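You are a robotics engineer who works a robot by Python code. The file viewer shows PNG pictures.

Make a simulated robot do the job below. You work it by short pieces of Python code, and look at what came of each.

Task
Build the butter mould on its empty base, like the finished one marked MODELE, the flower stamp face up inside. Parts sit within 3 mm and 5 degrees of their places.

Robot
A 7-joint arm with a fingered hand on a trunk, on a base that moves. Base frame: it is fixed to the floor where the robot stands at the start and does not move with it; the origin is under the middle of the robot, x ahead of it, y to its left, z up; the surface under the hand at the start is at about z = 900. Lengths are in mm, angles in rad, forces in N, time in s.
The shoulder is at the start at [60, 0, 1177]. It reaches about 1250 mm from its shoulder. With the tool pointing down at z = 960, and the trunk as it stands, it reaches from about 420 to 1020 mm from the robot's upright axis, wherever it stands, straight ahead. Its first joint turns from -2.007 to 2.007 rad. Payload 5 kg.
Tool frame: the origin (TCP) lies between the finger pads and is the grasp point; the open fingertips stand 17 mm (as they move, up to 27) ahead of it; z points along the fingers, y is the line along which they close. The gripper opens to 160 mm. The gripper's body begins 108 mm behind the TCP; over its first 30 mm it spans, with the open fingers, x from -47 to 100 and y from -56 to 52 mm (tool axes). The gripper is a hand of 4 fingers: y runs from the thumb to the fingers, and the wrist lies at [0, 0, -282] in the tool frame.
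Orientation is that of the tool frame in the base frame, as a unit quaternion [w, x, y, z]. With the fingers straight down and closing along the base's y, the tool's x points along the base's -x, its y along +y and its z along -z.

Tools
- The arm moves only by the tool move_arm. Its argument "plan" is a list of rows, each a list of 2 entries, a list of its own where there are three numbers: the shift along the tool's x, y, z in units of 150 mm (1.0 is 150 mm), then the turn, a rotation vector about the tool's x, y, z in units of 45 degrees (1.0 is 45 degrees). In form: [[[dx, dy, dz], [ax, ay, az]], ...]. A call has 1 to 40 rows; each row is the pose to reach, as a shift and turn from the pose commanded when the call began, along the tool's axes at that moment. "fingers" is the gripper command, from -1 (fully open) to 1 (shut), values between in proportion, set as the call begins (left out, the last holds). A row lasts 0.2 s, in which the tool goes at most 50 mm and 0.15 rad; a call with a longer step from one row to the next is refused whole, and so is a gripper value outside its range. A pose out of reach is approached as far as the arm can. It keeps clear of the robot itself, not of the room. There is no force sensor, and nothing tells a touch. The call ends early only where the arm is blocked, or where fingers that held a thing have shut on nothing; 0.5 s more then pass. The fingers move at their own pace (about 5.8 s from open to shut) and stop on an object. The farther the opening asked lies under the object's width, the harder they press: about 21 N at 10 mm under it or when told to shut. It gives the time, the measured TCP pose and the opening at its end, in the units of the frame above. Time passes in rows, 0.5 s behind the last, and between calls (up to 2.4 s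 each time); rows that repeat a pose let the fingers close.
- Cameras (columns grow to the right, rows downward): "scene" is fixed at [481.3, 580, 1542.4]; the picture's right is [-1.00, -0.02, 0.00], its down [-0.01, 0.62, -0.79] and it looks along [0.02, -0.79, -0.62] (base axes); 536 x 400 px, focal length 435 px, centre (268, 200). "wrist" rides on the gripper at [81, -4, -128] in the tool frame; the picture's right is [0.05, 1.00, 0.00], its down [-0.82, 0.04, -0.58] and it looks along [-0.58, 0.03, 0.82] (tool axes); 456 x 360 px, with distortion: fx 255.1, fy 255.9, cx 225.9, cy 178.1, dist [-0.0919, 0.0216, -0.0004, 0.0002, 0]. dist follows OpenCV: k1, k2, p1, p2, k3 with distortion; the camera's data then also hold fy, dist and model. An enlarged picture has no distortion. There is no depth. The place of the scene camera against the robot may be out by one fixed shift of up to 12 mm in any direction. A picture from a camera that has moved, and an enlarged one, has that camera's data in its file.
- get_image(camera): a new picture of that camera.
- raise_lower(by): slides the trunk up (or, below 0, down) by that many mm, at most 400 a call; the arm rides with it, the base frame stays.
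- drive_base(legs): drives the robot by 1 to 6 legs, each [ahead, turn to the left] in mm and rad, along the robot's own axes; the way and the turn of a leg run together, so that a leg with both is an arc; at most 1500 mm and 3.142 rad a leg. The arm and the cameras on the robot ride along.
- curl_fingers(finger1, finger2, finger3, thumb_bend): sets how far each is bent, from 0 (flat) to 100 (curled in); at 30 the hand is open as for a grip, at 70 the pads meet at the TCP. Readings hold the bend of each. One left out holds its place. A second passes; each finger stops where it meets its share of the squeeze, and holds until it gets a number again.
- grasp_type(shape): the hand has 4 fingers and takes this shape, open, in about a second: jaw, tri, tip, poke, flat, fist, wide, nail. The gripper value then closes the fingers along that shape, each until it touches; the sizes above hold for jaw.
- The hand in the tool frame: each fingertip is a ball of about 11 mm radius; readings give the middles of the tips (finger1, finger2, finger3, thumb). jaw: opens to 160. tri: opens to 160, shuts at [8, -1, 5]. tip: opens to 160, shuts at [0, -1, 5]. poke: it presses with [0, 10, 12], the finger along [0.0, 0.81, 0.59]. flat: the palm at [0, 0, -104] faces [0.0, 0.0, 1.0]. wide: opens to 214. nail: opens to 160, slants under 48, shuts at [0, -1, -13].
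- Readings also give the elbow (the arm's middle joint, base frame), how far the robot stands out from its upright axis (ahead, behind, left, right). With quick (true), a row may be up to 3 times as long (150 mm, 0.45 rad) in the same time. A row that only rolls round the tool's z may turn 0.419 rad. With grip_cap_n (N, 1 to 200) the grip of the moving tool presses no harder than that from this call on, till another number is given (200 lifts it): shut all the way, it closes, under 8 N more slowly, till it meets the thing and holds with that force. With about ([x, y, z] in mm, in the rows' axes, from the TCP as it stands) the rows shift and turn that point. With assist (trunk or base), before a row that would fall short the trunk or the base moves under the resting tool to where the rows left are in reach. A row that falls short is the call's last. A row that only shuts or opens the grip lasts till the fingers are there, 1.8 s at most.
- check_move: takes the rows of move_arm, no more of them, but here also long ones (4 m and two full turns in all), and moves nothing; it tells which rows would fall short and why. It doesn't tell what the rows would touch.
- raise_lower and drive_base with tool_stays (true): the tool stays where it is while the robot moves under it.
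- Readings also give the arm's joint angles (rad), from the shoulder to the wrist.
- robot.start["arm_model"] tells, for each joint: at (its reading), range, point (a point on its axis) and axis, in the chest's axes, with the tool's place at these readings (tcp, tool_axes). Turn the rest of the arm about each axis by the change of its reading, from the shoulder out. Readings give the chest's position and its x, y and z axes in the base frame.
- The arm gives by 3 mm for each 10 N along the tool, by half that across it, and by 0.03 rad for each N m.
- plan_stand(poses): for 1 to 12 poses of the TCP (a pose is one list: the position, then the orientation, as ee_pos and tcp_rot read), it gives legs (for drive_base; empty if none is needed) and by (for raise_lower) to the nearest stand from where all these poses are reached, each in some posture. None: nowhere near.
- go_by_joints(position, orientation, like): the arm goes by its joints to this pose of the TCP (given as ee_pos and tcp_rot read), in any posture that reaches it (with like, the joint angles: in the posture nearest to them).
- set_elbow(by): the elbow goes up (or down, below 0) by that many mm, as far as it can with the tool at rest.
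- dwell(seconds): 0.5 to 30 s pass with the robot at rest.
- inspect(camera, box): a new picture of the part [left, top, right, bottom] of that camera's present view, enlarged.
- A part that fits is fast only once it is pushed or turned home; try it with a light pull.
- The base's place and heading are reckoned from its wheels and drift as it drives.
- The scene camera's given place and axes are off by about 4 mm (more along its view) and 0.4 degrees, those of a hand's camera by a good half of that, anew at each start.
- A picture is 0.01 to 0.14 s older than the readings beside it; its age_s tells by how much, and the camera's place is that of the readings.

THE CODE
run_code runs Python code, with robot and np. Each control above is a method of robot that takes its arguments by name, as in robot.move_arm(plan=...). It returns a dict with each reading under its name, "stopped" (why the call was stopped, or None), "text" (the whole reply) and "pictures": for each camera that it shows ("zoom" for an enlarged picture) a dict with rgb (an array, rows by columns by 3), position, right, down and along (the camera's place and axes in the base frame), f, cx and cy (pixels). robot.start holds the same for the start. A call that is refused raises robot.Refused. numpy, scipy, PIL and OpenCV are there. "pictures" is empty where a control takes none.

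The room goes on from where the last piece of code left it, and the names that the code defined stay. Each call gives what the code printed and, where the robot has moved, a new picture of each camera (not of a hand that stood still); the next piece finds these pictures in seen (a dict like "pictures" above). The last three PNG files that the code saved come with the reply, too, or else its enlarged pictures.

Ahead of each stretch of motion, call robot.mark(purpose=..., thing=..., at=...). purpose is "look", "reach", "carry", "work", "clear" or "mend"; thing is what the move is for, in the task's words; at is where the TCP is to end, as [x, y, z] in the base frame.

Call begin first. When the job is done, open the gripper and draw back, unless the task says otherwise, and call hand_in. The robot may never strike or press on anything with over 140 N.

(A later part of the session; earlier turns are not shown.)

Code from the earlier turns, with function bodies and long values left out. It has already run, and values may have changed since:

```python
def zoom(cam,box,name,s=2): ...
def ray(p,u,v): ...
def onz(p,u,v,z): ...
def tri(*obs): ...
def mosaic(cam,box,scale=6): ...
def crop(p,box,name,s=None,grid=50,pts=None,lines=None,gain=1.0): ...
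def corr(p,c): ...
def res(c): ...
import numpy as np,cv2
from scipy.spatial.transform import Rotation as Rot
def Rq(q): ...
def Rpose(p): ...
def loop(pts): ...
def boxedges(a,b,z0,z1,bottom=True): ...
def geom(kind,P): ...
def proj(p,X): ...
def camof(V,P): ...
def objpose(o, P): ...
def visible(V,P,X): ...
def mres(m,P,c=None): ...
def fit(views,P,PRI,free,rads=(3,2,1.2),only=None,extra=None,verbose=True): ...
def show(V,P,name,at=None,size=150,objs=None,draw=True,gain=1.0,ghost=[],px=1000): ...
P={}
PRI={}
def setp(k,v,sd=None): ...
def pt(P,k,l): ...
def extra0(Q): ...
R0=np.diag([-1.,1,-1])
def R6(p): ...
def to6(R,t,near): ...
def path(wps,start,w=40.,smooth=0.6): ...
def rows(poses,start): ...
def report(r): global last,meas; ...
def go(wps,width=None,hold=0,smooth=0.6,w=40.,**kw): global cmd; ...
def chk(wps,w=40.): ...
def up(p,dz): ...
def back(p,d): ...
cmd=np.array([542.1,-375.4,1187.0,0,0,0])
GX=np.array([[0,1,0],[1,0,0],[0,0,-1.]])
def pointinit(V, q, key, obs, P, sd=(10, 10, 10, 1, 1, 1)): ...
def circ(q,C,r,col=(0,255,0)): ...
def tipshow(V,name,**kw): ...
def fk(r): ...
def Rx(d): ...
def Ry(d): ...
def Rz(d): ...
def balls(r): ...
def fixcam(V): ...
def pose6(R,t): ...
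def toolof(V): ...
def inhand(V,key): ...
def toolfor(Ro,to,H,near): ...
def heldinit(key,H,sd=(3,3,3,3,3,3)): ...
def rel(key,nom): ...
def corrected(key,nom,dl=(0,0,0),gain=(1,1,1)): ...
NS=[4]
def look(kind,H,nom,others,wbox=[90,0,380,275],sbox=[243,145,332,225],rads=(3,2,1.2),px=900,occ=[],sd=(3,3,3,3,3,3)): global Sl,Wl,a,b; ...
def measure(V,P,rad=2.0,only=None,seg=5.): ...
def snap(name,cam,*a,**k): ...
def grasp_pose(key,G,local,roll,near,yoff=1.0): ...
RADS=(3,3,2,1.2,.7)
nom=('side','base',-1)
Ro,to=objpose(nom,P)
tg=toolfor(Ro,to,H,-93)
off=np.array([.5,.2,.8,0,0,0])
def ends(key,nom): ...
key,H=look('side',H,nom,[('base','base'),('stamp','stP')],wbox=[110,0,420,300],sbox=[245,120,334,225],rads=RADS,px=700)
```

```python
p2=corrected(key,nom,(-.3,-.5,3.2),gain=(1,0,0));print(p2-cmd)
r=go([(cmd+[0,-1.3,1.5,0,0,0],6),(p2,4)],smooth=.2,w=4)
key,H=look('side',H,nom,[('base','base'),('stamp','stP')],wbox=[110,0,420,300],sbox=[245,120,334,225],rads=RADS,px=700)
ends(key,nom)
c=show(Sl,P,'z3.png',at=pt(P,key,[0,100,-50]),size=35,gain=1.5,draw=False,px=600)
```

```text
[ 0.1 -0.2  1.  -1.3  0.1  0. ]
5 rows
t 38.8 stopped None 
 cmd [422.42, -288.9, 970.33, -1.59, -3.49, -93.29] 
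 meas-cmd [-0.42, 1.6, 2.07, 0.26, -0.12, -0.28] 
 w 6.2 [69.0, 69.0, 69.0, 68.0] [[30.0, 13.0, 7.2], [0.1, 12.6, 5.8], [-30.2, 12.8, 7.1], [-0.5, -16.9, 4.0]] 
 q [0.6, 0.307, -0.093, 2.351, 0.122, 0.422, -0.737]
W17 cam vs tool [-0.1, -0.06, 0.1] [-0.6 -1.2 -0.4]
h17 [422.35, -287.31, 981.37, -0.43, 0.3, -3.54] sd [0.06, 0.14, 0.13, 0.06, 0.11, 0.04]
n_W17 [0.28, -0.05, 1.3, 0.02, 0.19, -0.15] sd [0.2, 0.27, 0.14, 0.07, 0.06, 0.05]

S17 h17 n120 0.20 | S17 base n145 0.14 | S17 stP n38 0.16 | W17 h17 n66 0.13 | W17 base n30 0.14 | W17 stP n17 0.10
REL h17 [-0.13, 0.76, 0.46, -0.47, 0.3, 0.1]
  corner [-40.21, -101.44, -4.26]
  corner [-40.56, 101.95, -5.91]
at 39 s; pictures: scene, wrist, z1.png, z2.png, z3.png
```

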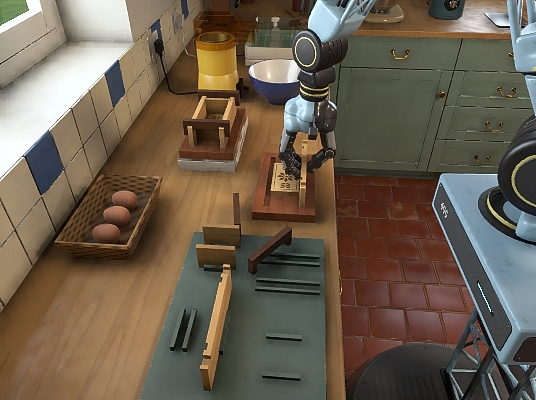

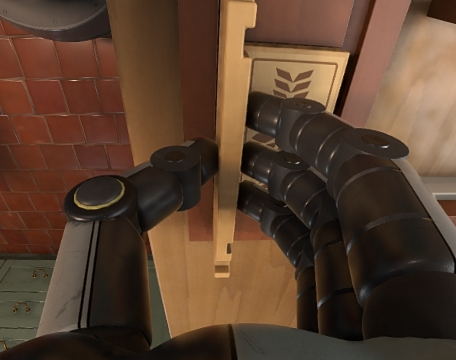

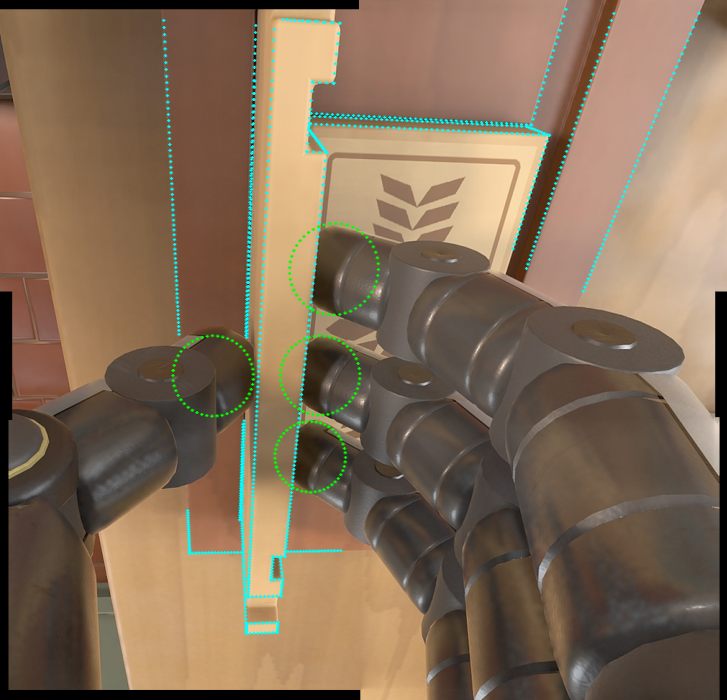

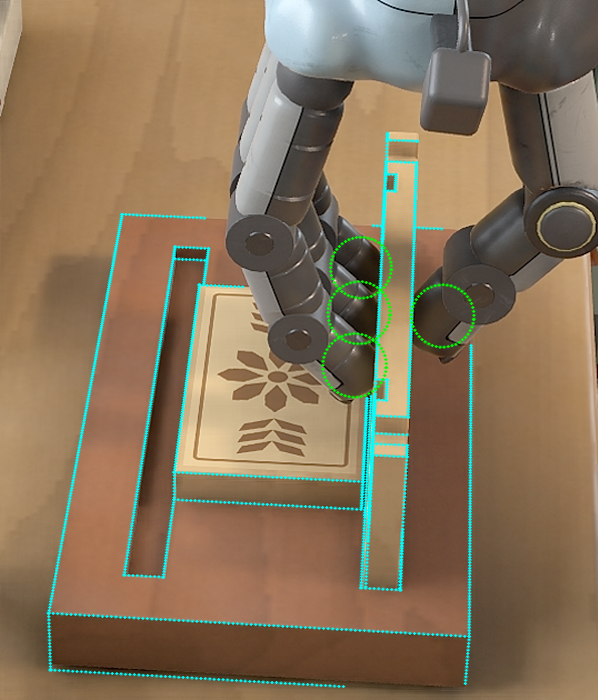

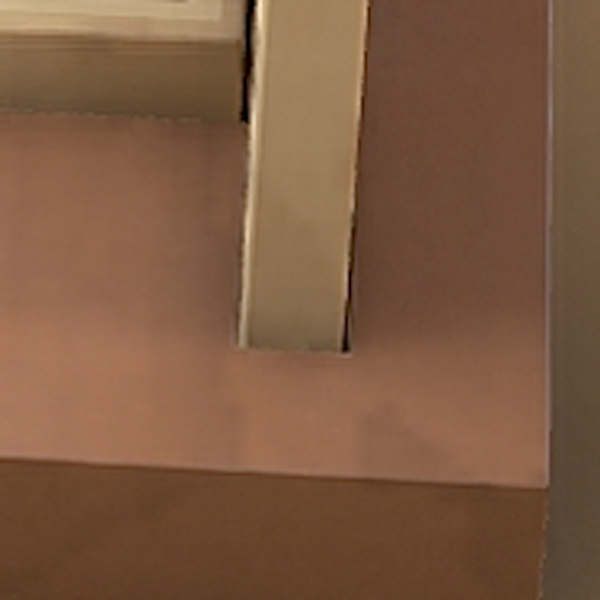

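```python
r=go([(cmd+[0,0,-1.5,.45,0,0],8)],smooth=.2,w=4)
robot.mark(purpose='clear',thing='first long side of the mould',at=(cmd[:3]+[0,0,50]).tolist())
r=go([],width=26,hold=1)
Ro,to=objpose(nom,P)
key,H=look('side',pose6(Ro,to),nom,[('base','base'),('stamp','stP')],wbox=[110,0,420,300],sbox=[245,120,334,225],rads=RADS,px=700)
ends(key,nom)
```

```text
2 rows
t 39.3 stopped None 
 cmd [422.42, -288.9, 968.83, -1.14, -3.49, -93.29] 
 meas-cmd [0.88, 1.0, 1.37, -0.11, -0.2, -0.28] 
 w 6.2 [69.0, 69.0, 69.0, 68.0] [[30.0, 13.0, 7.2], [0.1, 12.6, 5.8], [-30.2, 12.8, 7.1], [-0.5, -16.9, 4.0]] 
 q [0.602, 0.309, -0.091, 2.349, 0.124, 0.422, -0.738]
1 rows
t 40.6 stopped None 
 cmd [422.42, -288.9, 968.83, -1.14, -3.49, -93.29] 
 meas-cmd [0.08, 0.1, 2.07, 0.05, -0.21, -0.36] 
 w 26.5 [64.0, 64.0, 63.0, 63.0] [[29.8, 23.3, 6.6], [-0.5, 22.9, 5.3], [-30.0, 23.7, 6.2], [0.1, -25.8, 4.3]] 
 q [0.613, 0.312, -0.086, 2.346, 0.133, 0.428, -0.749]
W18 cam vs tool [0.08, 0.04, 0.1] [ 0.3  0.1 -0.5]
h18 [422.5, -288.11, 980.68, -0.04, 0.44, -3.6] sd [0.06, 0.14, 0.13, 0.06, 0.13, 0.03]
n_W18 [-0.18, -0.53, 1.23, 0.07, 0.17, -0.08] sd [0.2, 0.25, 0.13, 0.07, 0.06, 0.05]

S18 h18 n101 0.18 | S18 base n141 0.14 | S18 stP n52 0.20 | W18 h18 n69 0.17 | W18 base n47 0.10 | W18 stP n17 0.07
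REL h18 [0.07, -0.03, -0.23, -0.07, 0.44, 0.04]
  corner [-40.27, -101.81, -5.65]
  corner [-40.4, 101.59, -5.9]
at 41 s; pictures: scene, wrist, z1.png, z2.png
```

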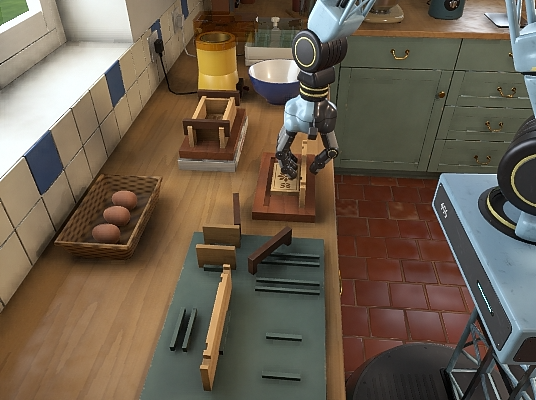

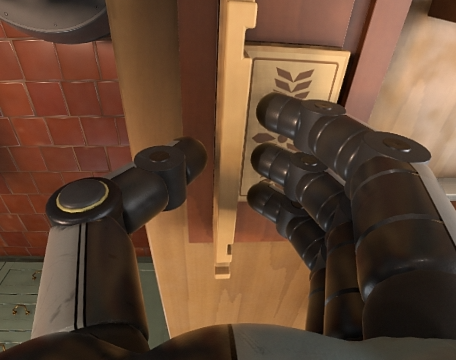

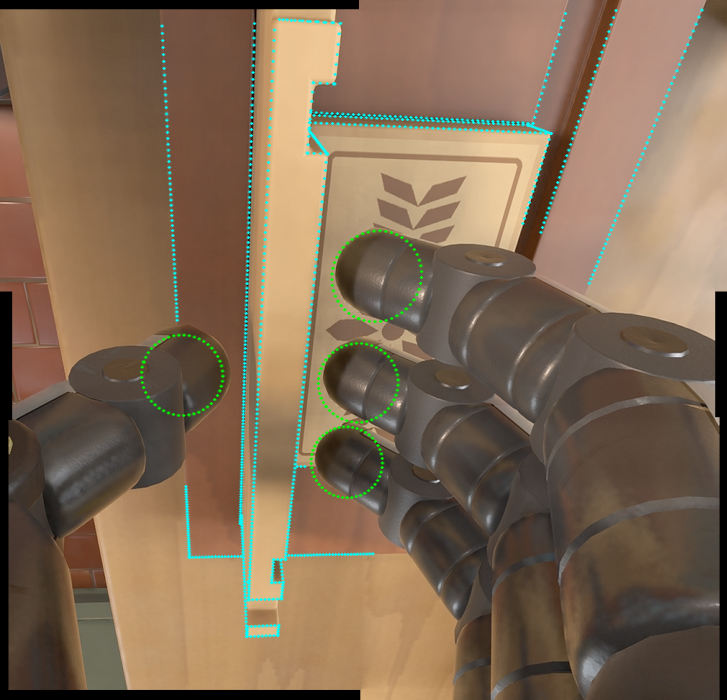

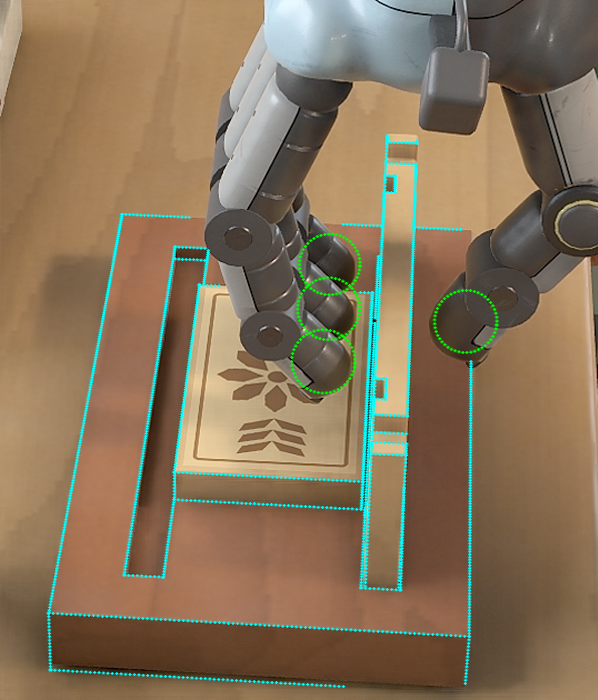

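```python
setp('sN',P[key],[1,1,1,1,1,1])
g=grasp_pose('sA2',GX,[0,0,-16],-3.2,-93,yoff=2.0);print(g)
off=np.array([.2,-.3,1.0,0,0,0])
assert 22<last['grip_width']<31
robot.mark(purpose='reach',thing='second long side of the mould',at=g[:3].tolist())
r=go([(up(cmd,40),90),(up(cmd,70)+[8,30,0,0,0,0],180),(up(g,72)+[-5,-20,0,0,0,0],220),(up(g,40)-off,120),(g-off,70)],smooth=.5)
assert np.abs(meas-cmd)[:3].max()<3
r=go([],width=0,hold=1,grip_cap_n=15)
key,H=look('side',P['sA2'],None,[('end','e2'),('end','e1'),('clamp','c2')],wbox=[70,0,340,320],sbox=[170,215,300,400],px=700,rads=RADS)
print(P[key]-P['sA2'],pose6(GX@H[0],H[1]))
nom=('side','base',1);Ro,to=objpose(nom,P);tg=toolfor(Ro,to,H,-273);print(tg)
p3=up(tg,85)+[0,15,0,0,0,0]
wps=[(up(cmd,18),50),(up(cmd,95),140),(p3,200),(up(tg,23)+[1,0,-1,0,0,0],90)]
chk(wps)
```

```text
[580.8 132.3 959.6  -0.2  -3.  -93.6]
20 rows
t 45.0 stopped None 
 cmd [580.65, 132.61, 958.58, -0.23, -2.96, -93.59] 
 meas-cmd [1.25, 0.39, 2.72, 0.05, -0.03, -0.3] 
 w 26.1 [64.0, 64.0, 63.0, 63.0] [[29.8, 22.4, 6.3], [-0.5, 22.9, 5.3], [-30.0, 23.7, 6.2], [0.1, -25.8, 4.3]] 
 q [-0.154, 0.433, 0.122, 2.166, -0.14, 0.497, 0.45]
1 rows
t 46.6 stopped None 
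 cmd [580.65, 132.61, 958.58, -0.23, -2.96, -93.59] 
 meas-cmd [0.95, 0.29, 2.72, 0.05, -0.03, -0.3] 
 w 8.8 [69.0, 69.0, 69.0, 67.0] [[30.0, 11.9, 6.1], [-0.9, 13.2, 5.9], [-30.3, 13.2, 5.9], [-0.2, -18.3, 3.8]] 
 q [-0.154, 0.433, 0.122, 2.166, -0.14, 0.497, 0.45]
W19 cam vs tool [0.04, -0.06, 0.11] [-0.8  0.3 -0.7]
h19 [579.04, 132.79, 970.82, -0.01, 0.45, -3.03] sd [0.08, 0.2, 0.26, 0.1, 0.09, 0.04]
n_W19 [-1.56, -0.47, 0.54, 0.09, 0.12, -0.06] sd [0.19, 0.33, 0.26, 0.08, 0.05, 0.05]

S19 h19 n67 0.12 | S19 c2 n55 0.07 | W19 h19 n85 0.09 | W19 e2 n55 0.06 | W19 e1 n9 0.10 | W19 c2 n28 0.20
[-0.2  0.4  0.6  0.   0.2  0.6] [ -0.5  -0.7 -10.6  -0.1   3.5   0.7]
[ 500.8 -293.6  970.4    0.2    3.5 -274.3]
34 every row is in reach
fingertips at the last pose, as now bent (base frame): [[488.0, -322.0, 988.0], [489.0, -292.0, 988.0], [491.0, -262.0, 988.0], [520.0, -294.0, 988.0]]
at 47 s; pictures: scene, wrist, z1.png, z2.png
```

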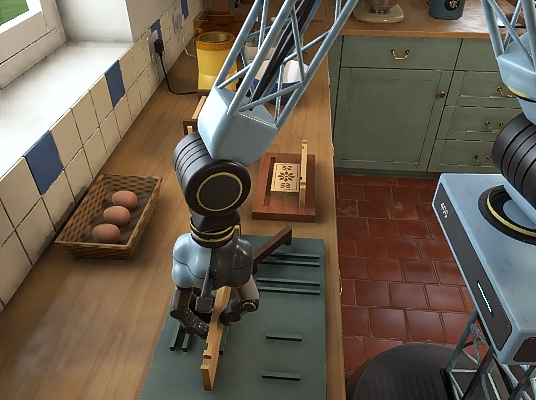

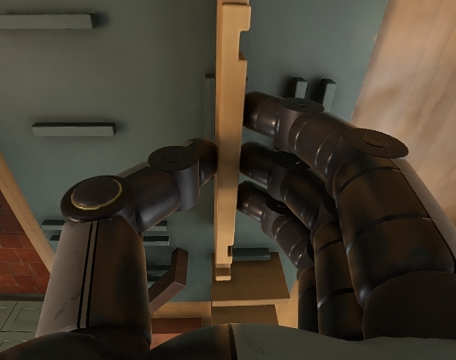

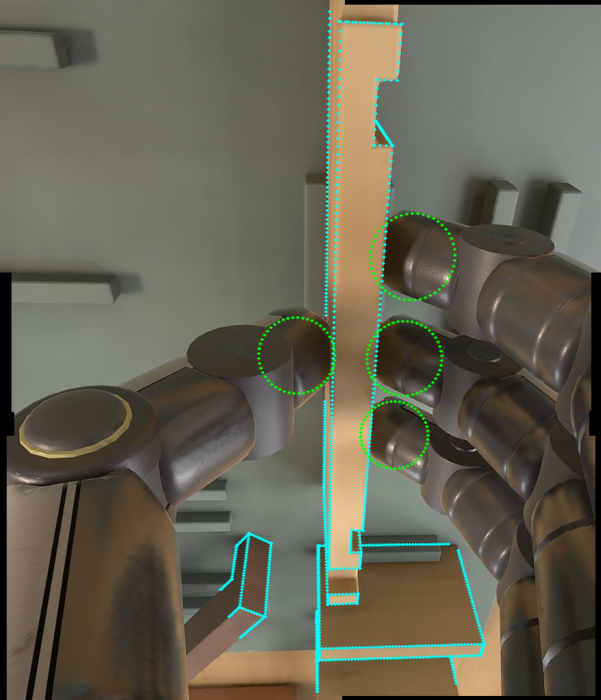

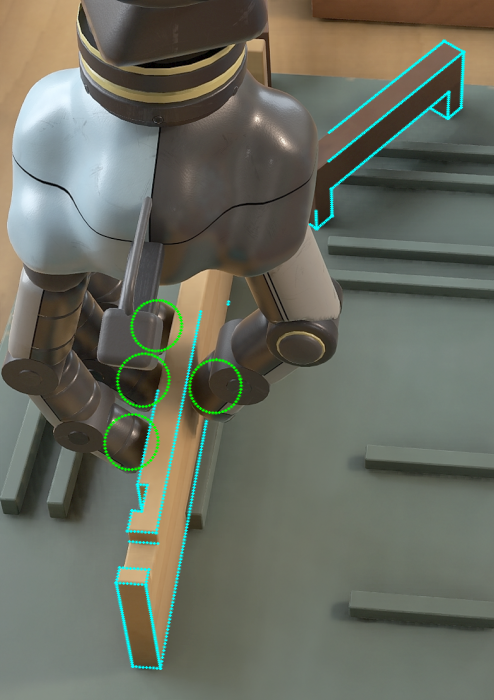

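```python
robot.mark(purpose='carry',thing='second long side of the mould',at=tg[:3].tolist())
r=go(wps)
ON=[('base','base'),('stamp','stP'),('side','sN')]
key,H=look('side',H,nom,ON,wbox=[110,0,456,300],sbox=[235,120,334,225],rads=(5,4)+RADS)
ends(key,nom);print(pose6(GX@H[0],H[1]))
```

```text
34 rows
t 53.7 stopped None 
 cmd [501.8, -293.58, 992.37, 0.15, 3.55, -274.32] 
 meas-cmd [0.2, 1.48, -0.47, -0.01, 0.18, 0.11] 
 w 8.8 [69.0, 69.0, 69.0, 67.0] [[30.0, 11.9, 6.1], [-0.9, 13.2, 5.9], [-30.3, 13.2, 5.9], [-0.2, -18.3, 3.8]] 
 q [0.112, 0.463, -0.546, 2.098, 0.305, 0.723, 2.36]
W20 cam vs tool [0.12, -0.12, 0.08] [ 1.5 -1.   1.2]
h20 [504.34, -292.46, 1003.59, -0.24, -0.21, 176.38] sd [0.06, 0.11, 0.09, 0.05, 0.1, 0.04]
n_W20 [-0.45, -0.16, -0.87, -0.09, -0.07, -0.07] sd [0.2, 0.24, 0.11, 0.06, 0.06, 0.05]

S20 h20 n97 0.20 | S20 base n116 0.19 | S20 stP n52 0.10 | S20 sN n75 0.17 | W20 h20 n86 0.17 | W20 base n17 0.10 | W20 stP n16 0.29 | W20 sN n40 0.10
REL h20 [2.15, 0.83, 22.69, 0.21, 0.21, 0.02]
  corner [41.84, 102.75, 17.51]
  corner [41.89, -100.65, 16.78]
[ -0.3  -0.7 -10.9  -0.2   3.4   0.5]
at 54 s; pictures: scene, wrist, z1.png, z2.png
```

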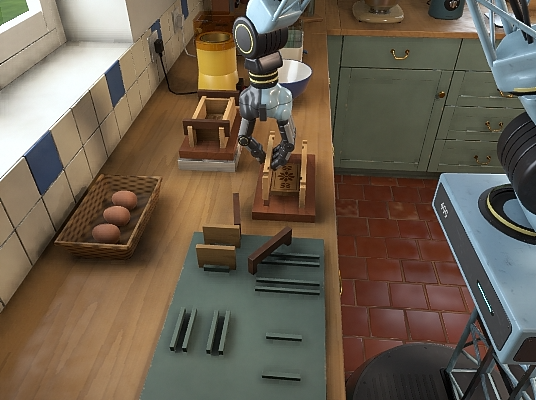

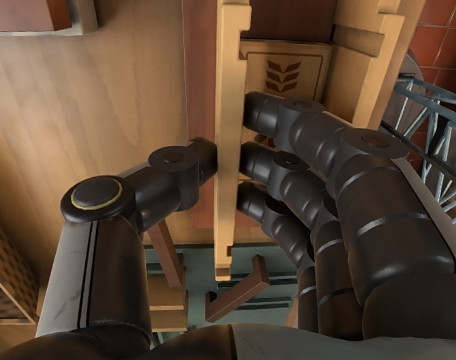

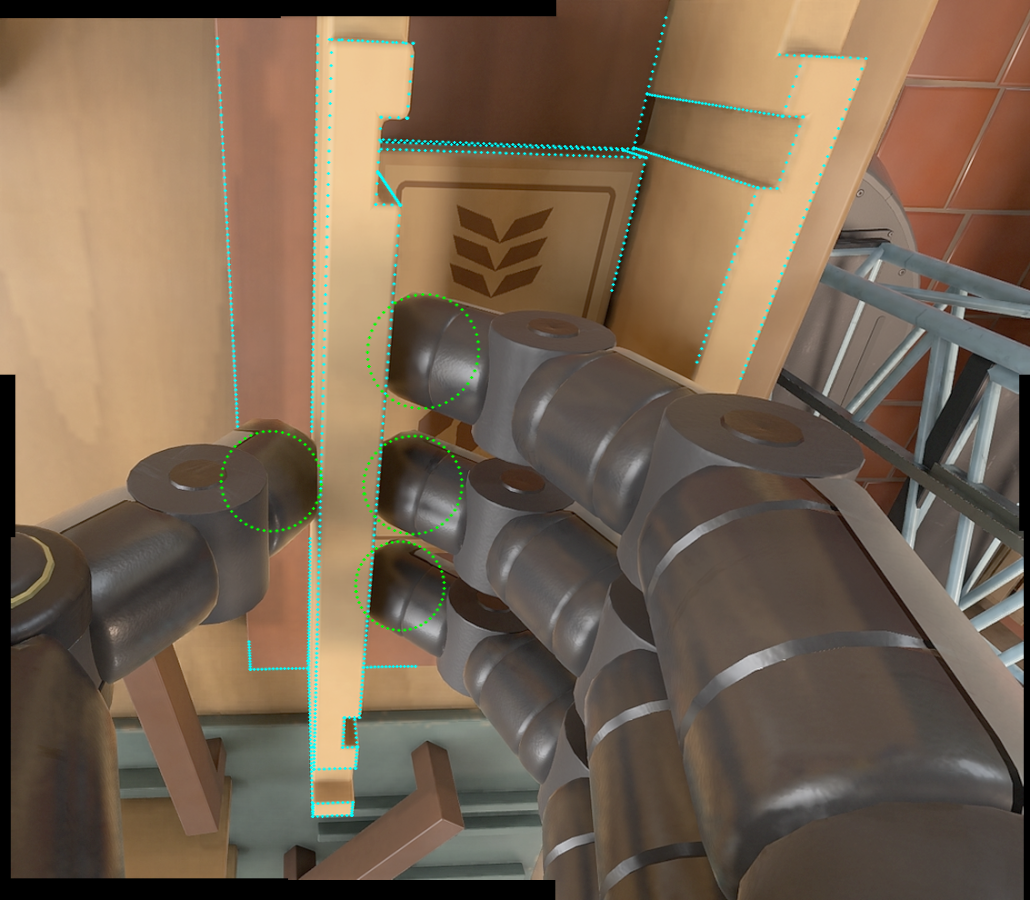

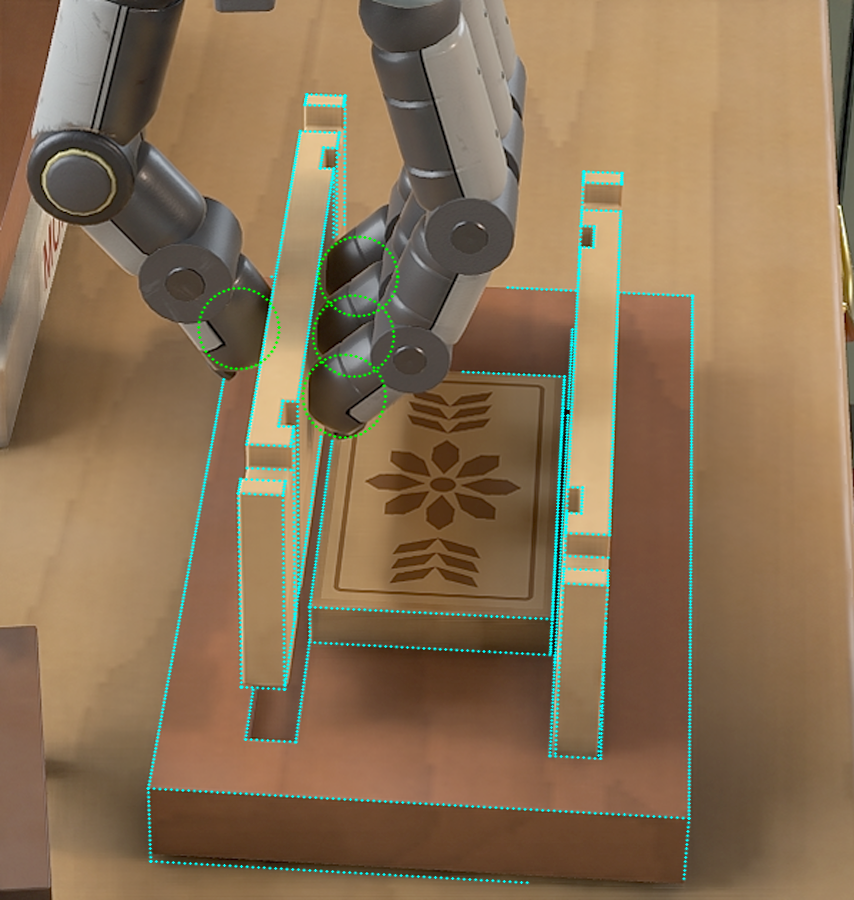

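```python
r=go([(corrected(key,nom,(1.3,-.1,14)),30),(corrected(key,nom,(.1,-.15,8.0)),20)],smooth=.3)
key,H=look('side',H,nom,ON,wbox=[110,0,456,300],sbox=[235,120,334,225],rads=RADS,px=700)
ends(key,nom)
c=show(Sl,P,'z3.png',at=pt(P,key,[0,-100,-50]),size=35,gain=1.5,draw=False,px=700)
```

```text
5 rows
t 54.9 stopped None 
 cmd [499.73, -294.46, 977.68, -0.07, 3.36, -274.35] 
 meas-cmd [0.97, -0.14, 0.72, 0.02, -0.11, 0.13] 
 w 8.8 [69.0, 69.0, 69.0, 67.0] [[30.0, 11.9, 6.1], [-0.9, 13.2, 5.9], [-30.3, 13.2, 5.9], [-0.2, -18.3, 3.8]] 
 q [0.124, 0.478, -0.536, 2.114, 0.325, 0.679, 2.34]
W21 cam vs tool [-0.13, -0.19, 0.06] [-0.2  0.5  1.8]
h21 [502.31, -293.98, 988.92, 0.13, 0.57, 176.4] sd [0.06, 0.1, 0.09, 0.06, 0.1, 0.04]
n_W21 [-0.48, 0.52, 0.01, 0.17, 0.0, 0.01] sd [0.21, 0.22, 0.1, 0.06, 0.06, 0.05]

S21 h21 n93 0.23 | S21 base n111 0.18 | S21 stP n43 0.10 | S21 sN n75 0.18 | W21 h21 n85 0.11 | W21 base n31 0.13 | W21 stP n17 0.23 | W21 sN n38 0.10
REL h21 [0.21, -0.83, 8.02, -0.16, -0.57, 0.04]
  corner [40.7, 100.7, 2.18]
  corner [40.84, -102.71, 2.76]
at 55 s; pictures: scene, wrist, z1.png, z2.png, z3.png
```

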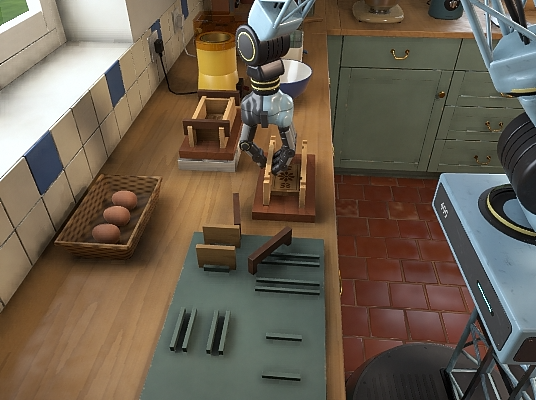

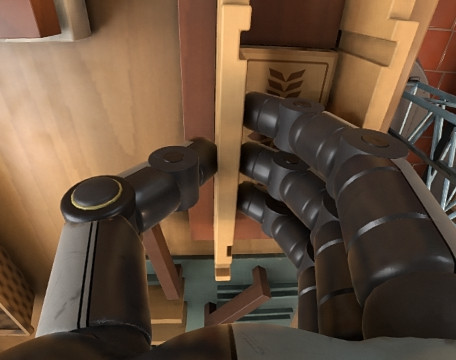

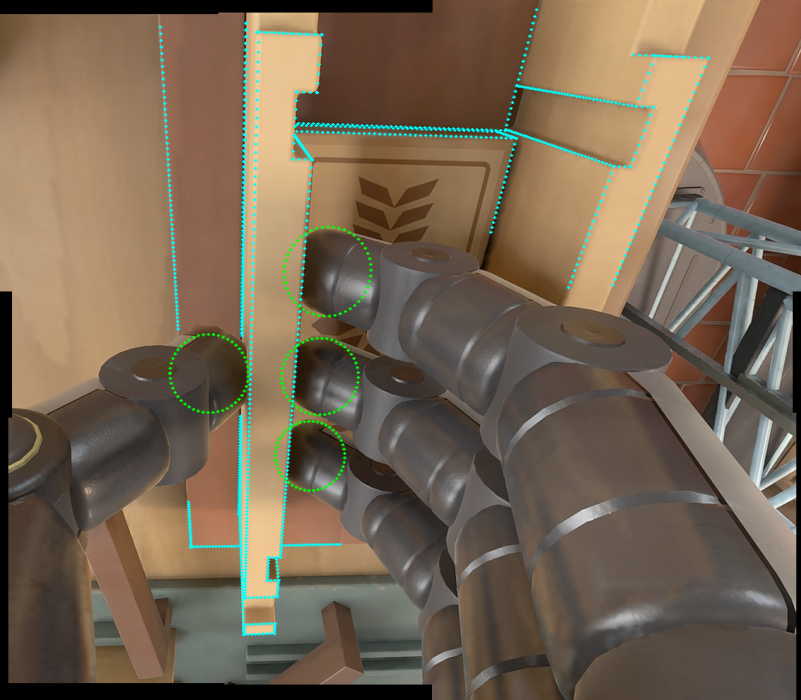

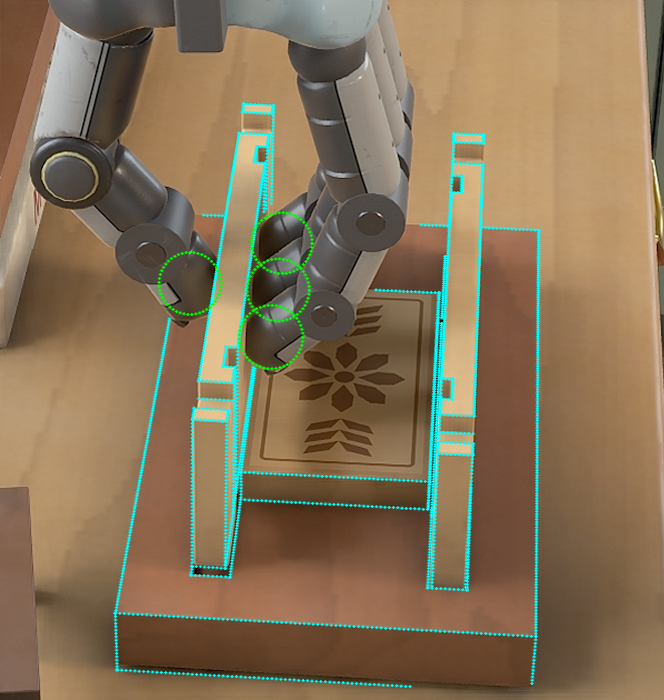

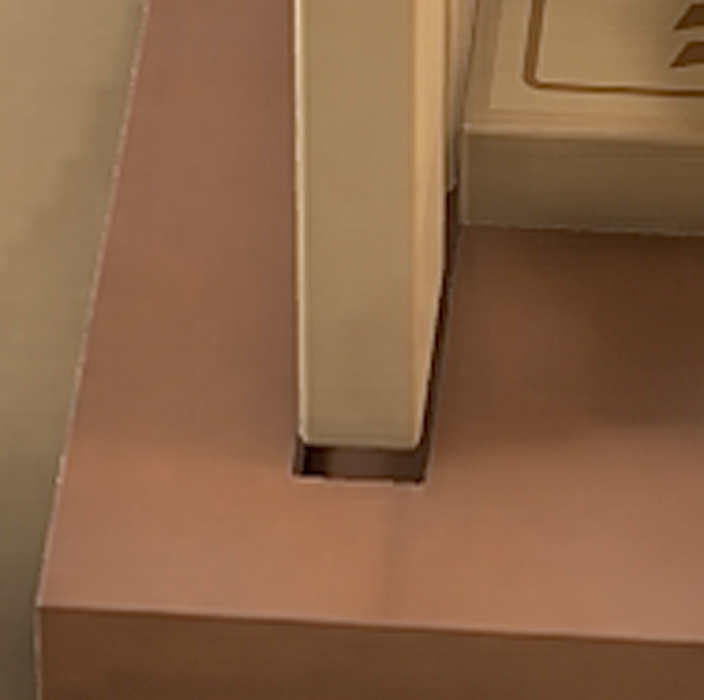

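```python
Rb=Rpose(P['base'])
def shifted(c,pivot,d,rv=(0,0,0)):
    D=Rot.from_rotvec(np.radians(Rb@np.array(rv,float))).as_matrix()
    return to6(D@R6(c),pivot+Rb@np.array(d,float)+D@(c[:3]-pivot),c[5])
pv=pt(P,key,[0,0,-61.4])
w1=shifted(cmd,pv,(-.5,.4,-.3),(-.6,.15,0));w2=shifted(cmd,pv,(-.55,.8,-2.2),(-.8,.2,0));w3=shifted(cmd,pv,(-.55,1.15,-3.8),(-.8,.2,0));w4=shifted(cmd,pv,(-.55,1.0,-9),(.16,.25,0))
r=go([(w1,6),(w2,8),(w3,8),(w4,12)],smooth=.2,w=4)
Ro,to=objpose(nom,P)
key,H=look('side',pose6(Ro,to),nom,ON,wbox=[110,0,456,300],sbox=[235,120,334,225],rads=(5,4)+RADS,px=700)
ends(key,nom)
c=show(Sl,P,'z3.png',at=pt(P,key,[0,-100,-50]),size=35,gain=1.5,draw=False,px=500)
```

```text
7 rows
t 56.6 stopped None 
 cmd [499.45, -293.57, 968.69, 0.11, 3.6, -274.34] 
 meas-cmd [0.45, 0.77, 1.71, -0.06, 0.05, 0.21] 
 w 9.3 [69.0, 69.0, 69.0, 67.0] [[30.0, 11.9, 6.1], [-0.9, 13.2, 5.9], [-30.3, 13.2, 5.9], [0.2, -16.0, 3.2]] 
 q [0.127, 0.494, -0.529, 2.114, 0.333, 0.674, 2.337]
W22 cam vs tool [-0.07, -0.01, -0.01] [ 0.  -0.2  1.3]
h22 [501.39, -292.53, 982.85, -1.33, 0.73, 176.43] sd [0.06, 0.11, 0.11, 0.06, 0.14, 0.04]
n_W22 [-0.56, 0.15, 0.08, 0.12, -0.01, -0.01] sd [0.21, 0.22, 0.11, 0.06, 0.07, 0.05]

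S22 h22 n78 0.24 | S22 base n103 0.22 | S22 stP n44 0.53 | S22 sN n75 0.19 | W22 h22 n66 0.12 | W22 base n23 0.10 | W22 stP n14 0.47 | W22 sN n35 0.12
REL h22 [-0.79, 0.55, 1.95, 1.3, -0.73, 0.07]
  corner [39.79, 103.62, -1.27]
  corner [40.07, -99.73, -5.88]
at 57 s; pictures: scene, wrist, z1.png, z2.png, z3.png
```

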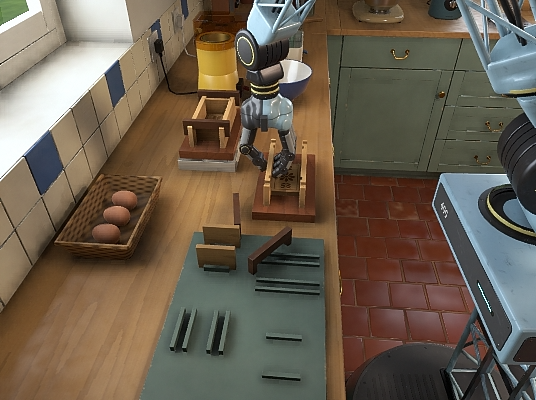

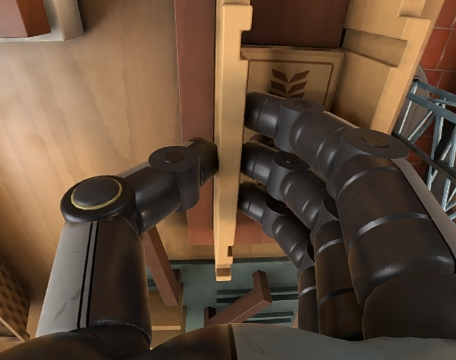

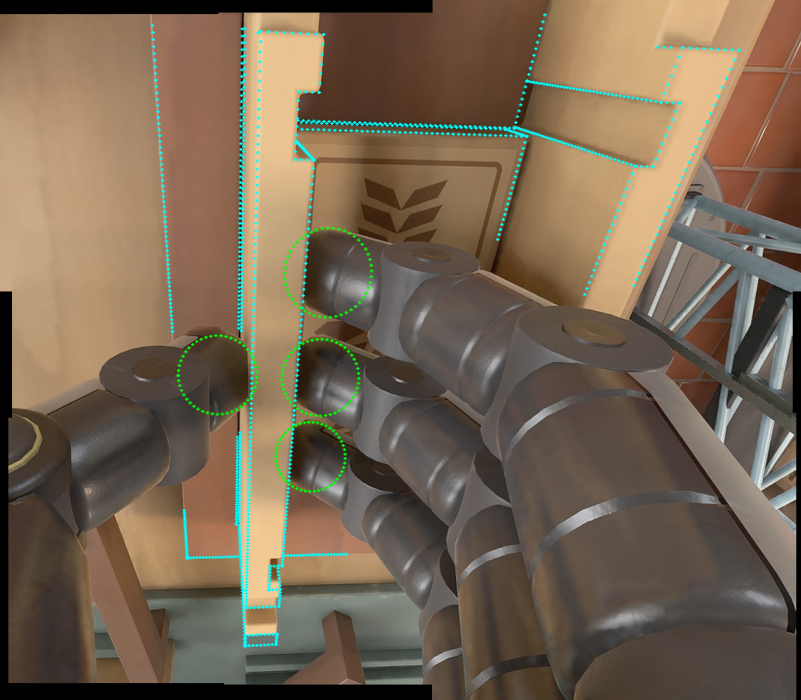

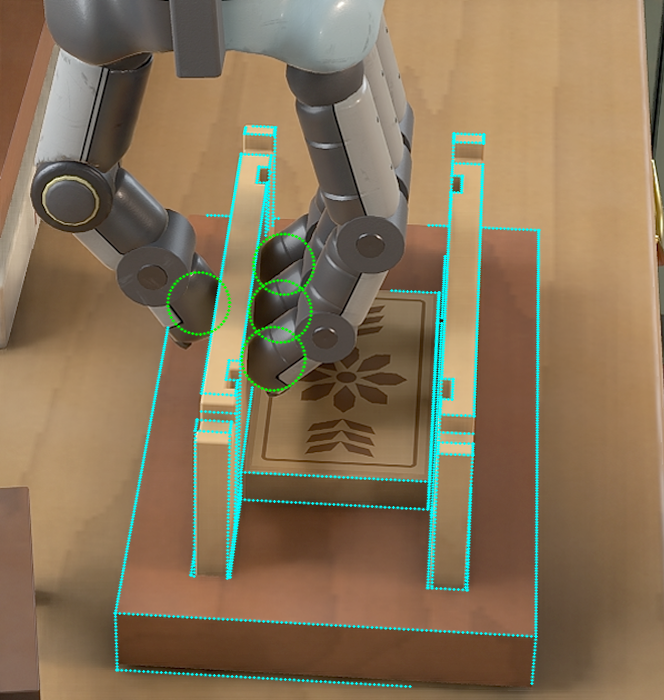

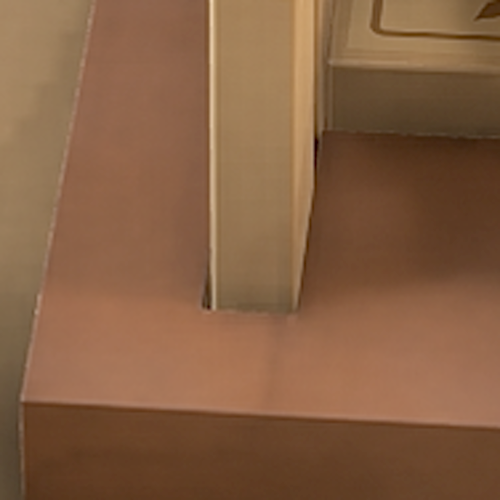

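```python
setp(key,pose6(Ro,to),[1,1,1,.5,1,1])
ms=fit([Sl,Wl],P,PRI,[key,'n_'+Wl['name'],'stP'],rads=(1.5,1.2,1,.7));rel(key,nom);ends(key,nom);rel('stP',('stamp','base',0))
a=show(Wl,P,'z1.png',gain=1.3,px=800);b=show(Sl,P,'z2.png',gain=1.3,px=800)
```

```text
h22 [501.51, -292.48, 980.82, 0.01, 0.73, 176.39] sd [0.06, 0.1, 0.1, 0.06, 0.12, 0.04]
n_W22 [-1.0, 0.11, 0.07, 0.11, 0.08, 0.1] sd [0.22, 0.22, 0.1, 0.06, 0.07, 0.05]
stP [462.76, -290.34, 936.7, -0.1, 0.27, -3.59] sd [0.16, 0.07, 0.15, 0.15, 0.37, 0.15]

S22 h22 n84 0.24 | S22 base n102 0.18 | S22 stP n19 0.05 | S22 sN n75 0.19 | W22 h22 n78 0.16 | W22 base n35 0.13 | W22 stP n27 0.06 | W22 sN n35 0.11
REL h22 [-0.67, 0.62, -0.08, -0.04, -0.73, 0.03]
  corner [39.99, 102.27, -5.7]
  corner [40.1, -101.13, -5.54]
REL stP [0.45, 0.27, 0.35, -0.14, 0.27, 0.05]
at 57 s; pictures: z1.png, z2.png
```

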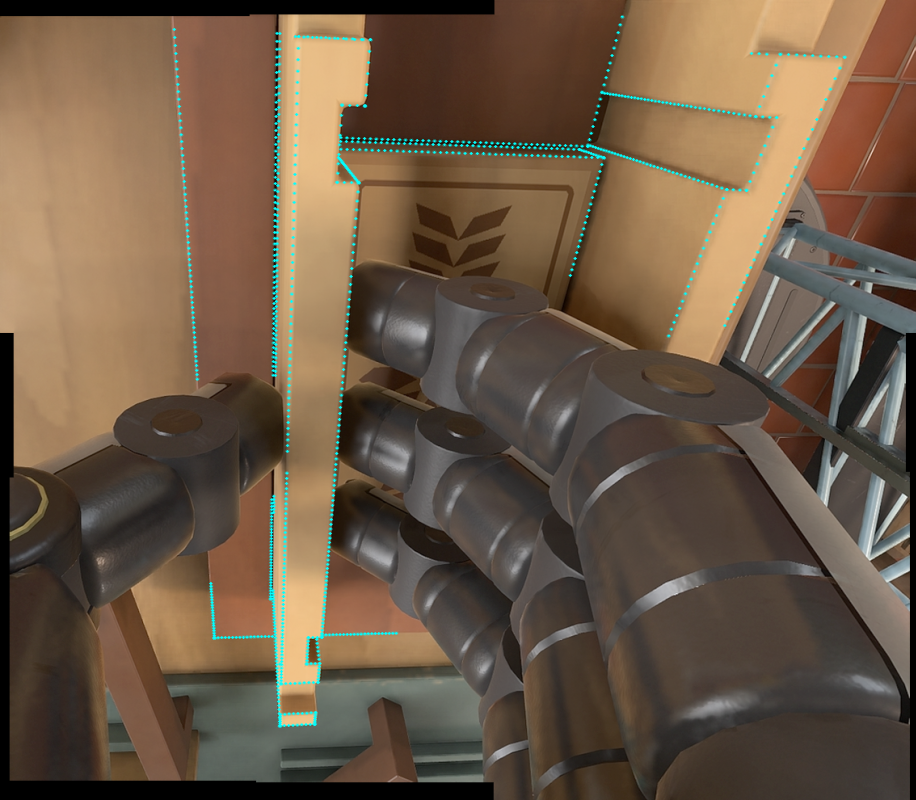

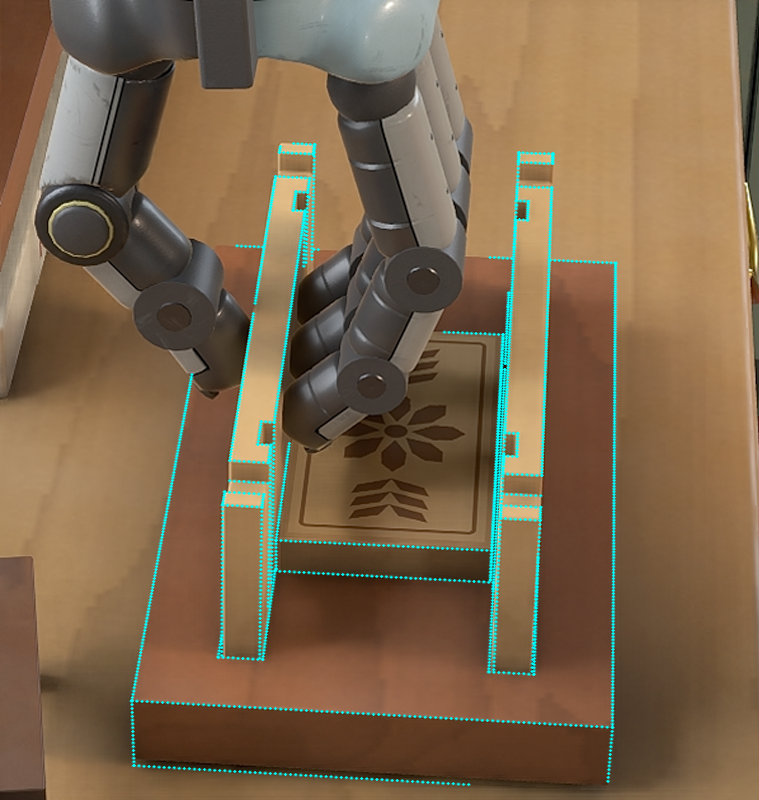

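```python
setp('sF',P[key],[1,1,1,1,1,1])
robot.mark(purpose='clear',thing='second long side of the mould',at=(cmd[:3]+[0,0,60]).tolist())
r=go([],width=26,hold=1)
assert r['grip_width']>22
r=go([(up(cmd,60),100)],smooth=.4)
robot.mark(purpose='reach',thing='first end board of the mould',at=(P['e1'][:3]+[0,0,-8]).tolist())
r=robot.grasp_type(shape='tip');report(r)
```

```text
1 rows
t 58.0 stopped None 
 cmd [499.45, -293.57, 968.69, 0.11, 3.6, -274.34] 
 meas-cmd [0.75, 0.67, 0.91, -0.06, 0.05, 0.21] 
 w 25.6 [64.0, 64.0, 64.0, 63.0] [[30.3, 22.8, 6.1], [-0.3, 22.4, 6.3], [-30.0, 22.7, 6.8], [0.3, -26.1, 4.0]] 
 q [0.129, 0.496, -0.527, 2.114, 0.333, 0.67, 2.335]
5 rows
t 59.4 stopped None 
 cmd [499.45, -293.57, 1028.69, 0.11, 3.6, -274.34] 
 meas-cmd [-0.35, -1.03, 0.51, -0.14, -0.19, 0.12] 
 w 26.1 [64.0, 64.0, 64.0, 63.0] [[30.3, 22.8, 6.1], [-0.3, 22.4, 6.3], [-30.0, 22.7, 6.8], [0.3, -26.1, 4.0]] 
 q [0.072, 0.403, -0.592, 2.086, 0.262, 0.784, 2.393]
t 60.3 stopped None 
 cmd [499.45, -293.57, 1028.69, 0.11, 3.6, -274.34] 
 meas-cmd [-0.25, -0.73, 0.41, -0.14, -0.03, 0.21] 
 w 159.5 [10.0, 31.0, 10.0, 32.0] [[29.3, 115.2, -7.0], [-0.5, 88.5, 6.7], [-30.7, 114.7, -8.1], [0.2, -87.8, 5.9]] 
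 q [0.072, 0.403, -0.592, 2.086, 0.26, 0.784, 2.393]
at 60 s; pictures: scene, wrist
```

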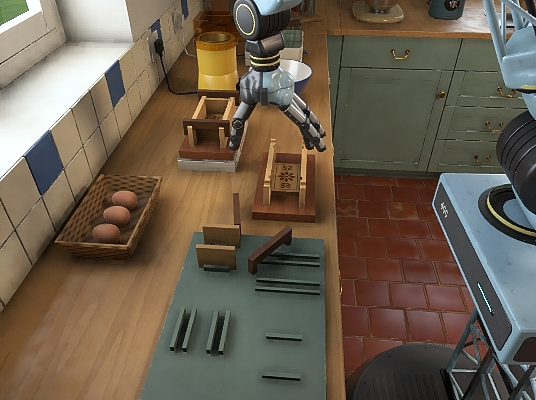

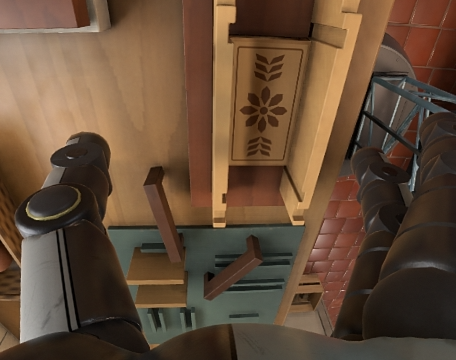

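```python
ON=[('base','base'),('stamp','stP'),('side','sN'),('side','sF')]
REST=[('end','e1'),('end','e2'),('clamp','c1'),('clamp','c2')]
NS[0]=23
W23=snap('W23','wrist',[110,0,380,320],ON+REST,scale=4);S23=snap('S23','scene',[190,125,334,280],ON+REST)
ms=fit([S23,W23],P,PRI,['n_W23','sN','sF','stP'],rads=(2,2,1.2,.7))
rel('sN',('side','base',-1));rel('sF',('side','base',1));rel('stP',('stamp','base',0))
a=show(W23,P,'z1.png',gain=1.3,px=1000)
GE=Rz(180)@R0
g=grasp_pose('e1',GE,[0,0,-13],-2.0,-183,yoff=1.0);print(g)
r=go([(up(g,62)+[0,-10,0,0,0,0],60),(up(g,40),30)],width=26,w=25)
```

```text
W23 cam vs tool [-0.04, -0.09, -0.12] [1.2 1.5 1.3]
n_W23 [-0.38, -0.18, 0.55, -0.15, -0.02, -0.1] sd [0.17, 0.21, 0.09, 0.03, 0.03, 0.03]
sN [422.53, -288.25, 980.6, -0.02, -0.16, -3.55] sd [0.06, 0.09, 0.11, 0.06, 0.15, 0.03]
sF [501.96, -292.6, 980.73, 0.01, -0.12, 176.39] sd [0.05, 0.1, 0.09, 0.05, 0.14, 0.03]
stP [462.65, -290.31, 936.73, -0.1, 0.15, -3.5] sd [0.09, 0.09, 0.09, 0.08, 0.25, 0.11]

S23 base n114 0.16 | S23 stP n36 0.05 | S23 sN n72 0.21 | S23 sF n88 0.19 | S23 e1 n66 0.06 | S23 e2 n72 0.07 | S23 c1 n63 0.07 | S23 c2 n76 0.08 | W23 base n58 0.18 | W23 stP n41 0.07 | W23 sN n103 0.14 | W23 sF n66 0.10 | W23 e1 n39 0.14 | W23 e2 n8 0.24 | W23 c1 n74 0.17 | W23 c2 n76 0.13
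REL sN [0.11, -0.18, -0.3, -0.05, -0.16, 0.09]
REL sF [-0.22, 0.52, -0.17, -0.05, 0.12, 0.03]
REL stP [0.35, 0.29, 0.38, -0.13, 0.15, 0.13]
[ 595.4  -79.3  956.8   -2.5    0.1 -183.6]
26 rows
t 65.8 stopped None 
 cmd [595.42, -79.26, 996.75, -2.5, 0.15, -183.62] 
 meas-cmd [0.58, 0.46, 1.55, -0.01, 0.05, -0.28] 
 w 26.7 [2.0, 64.0, 2.0, 63.0] [[29.8, 123.6, -14.8], [-0.3, 22.5, 6.0], [-30.0, 124.3, -14.0], [-0.4, -25.9, 3.9]] 
 q [-0.016, 0.394, -0.162, 2.108, 0.031, 0.641, 1.48]
at 66 s; pictures: scene, wrist, z1.png
```

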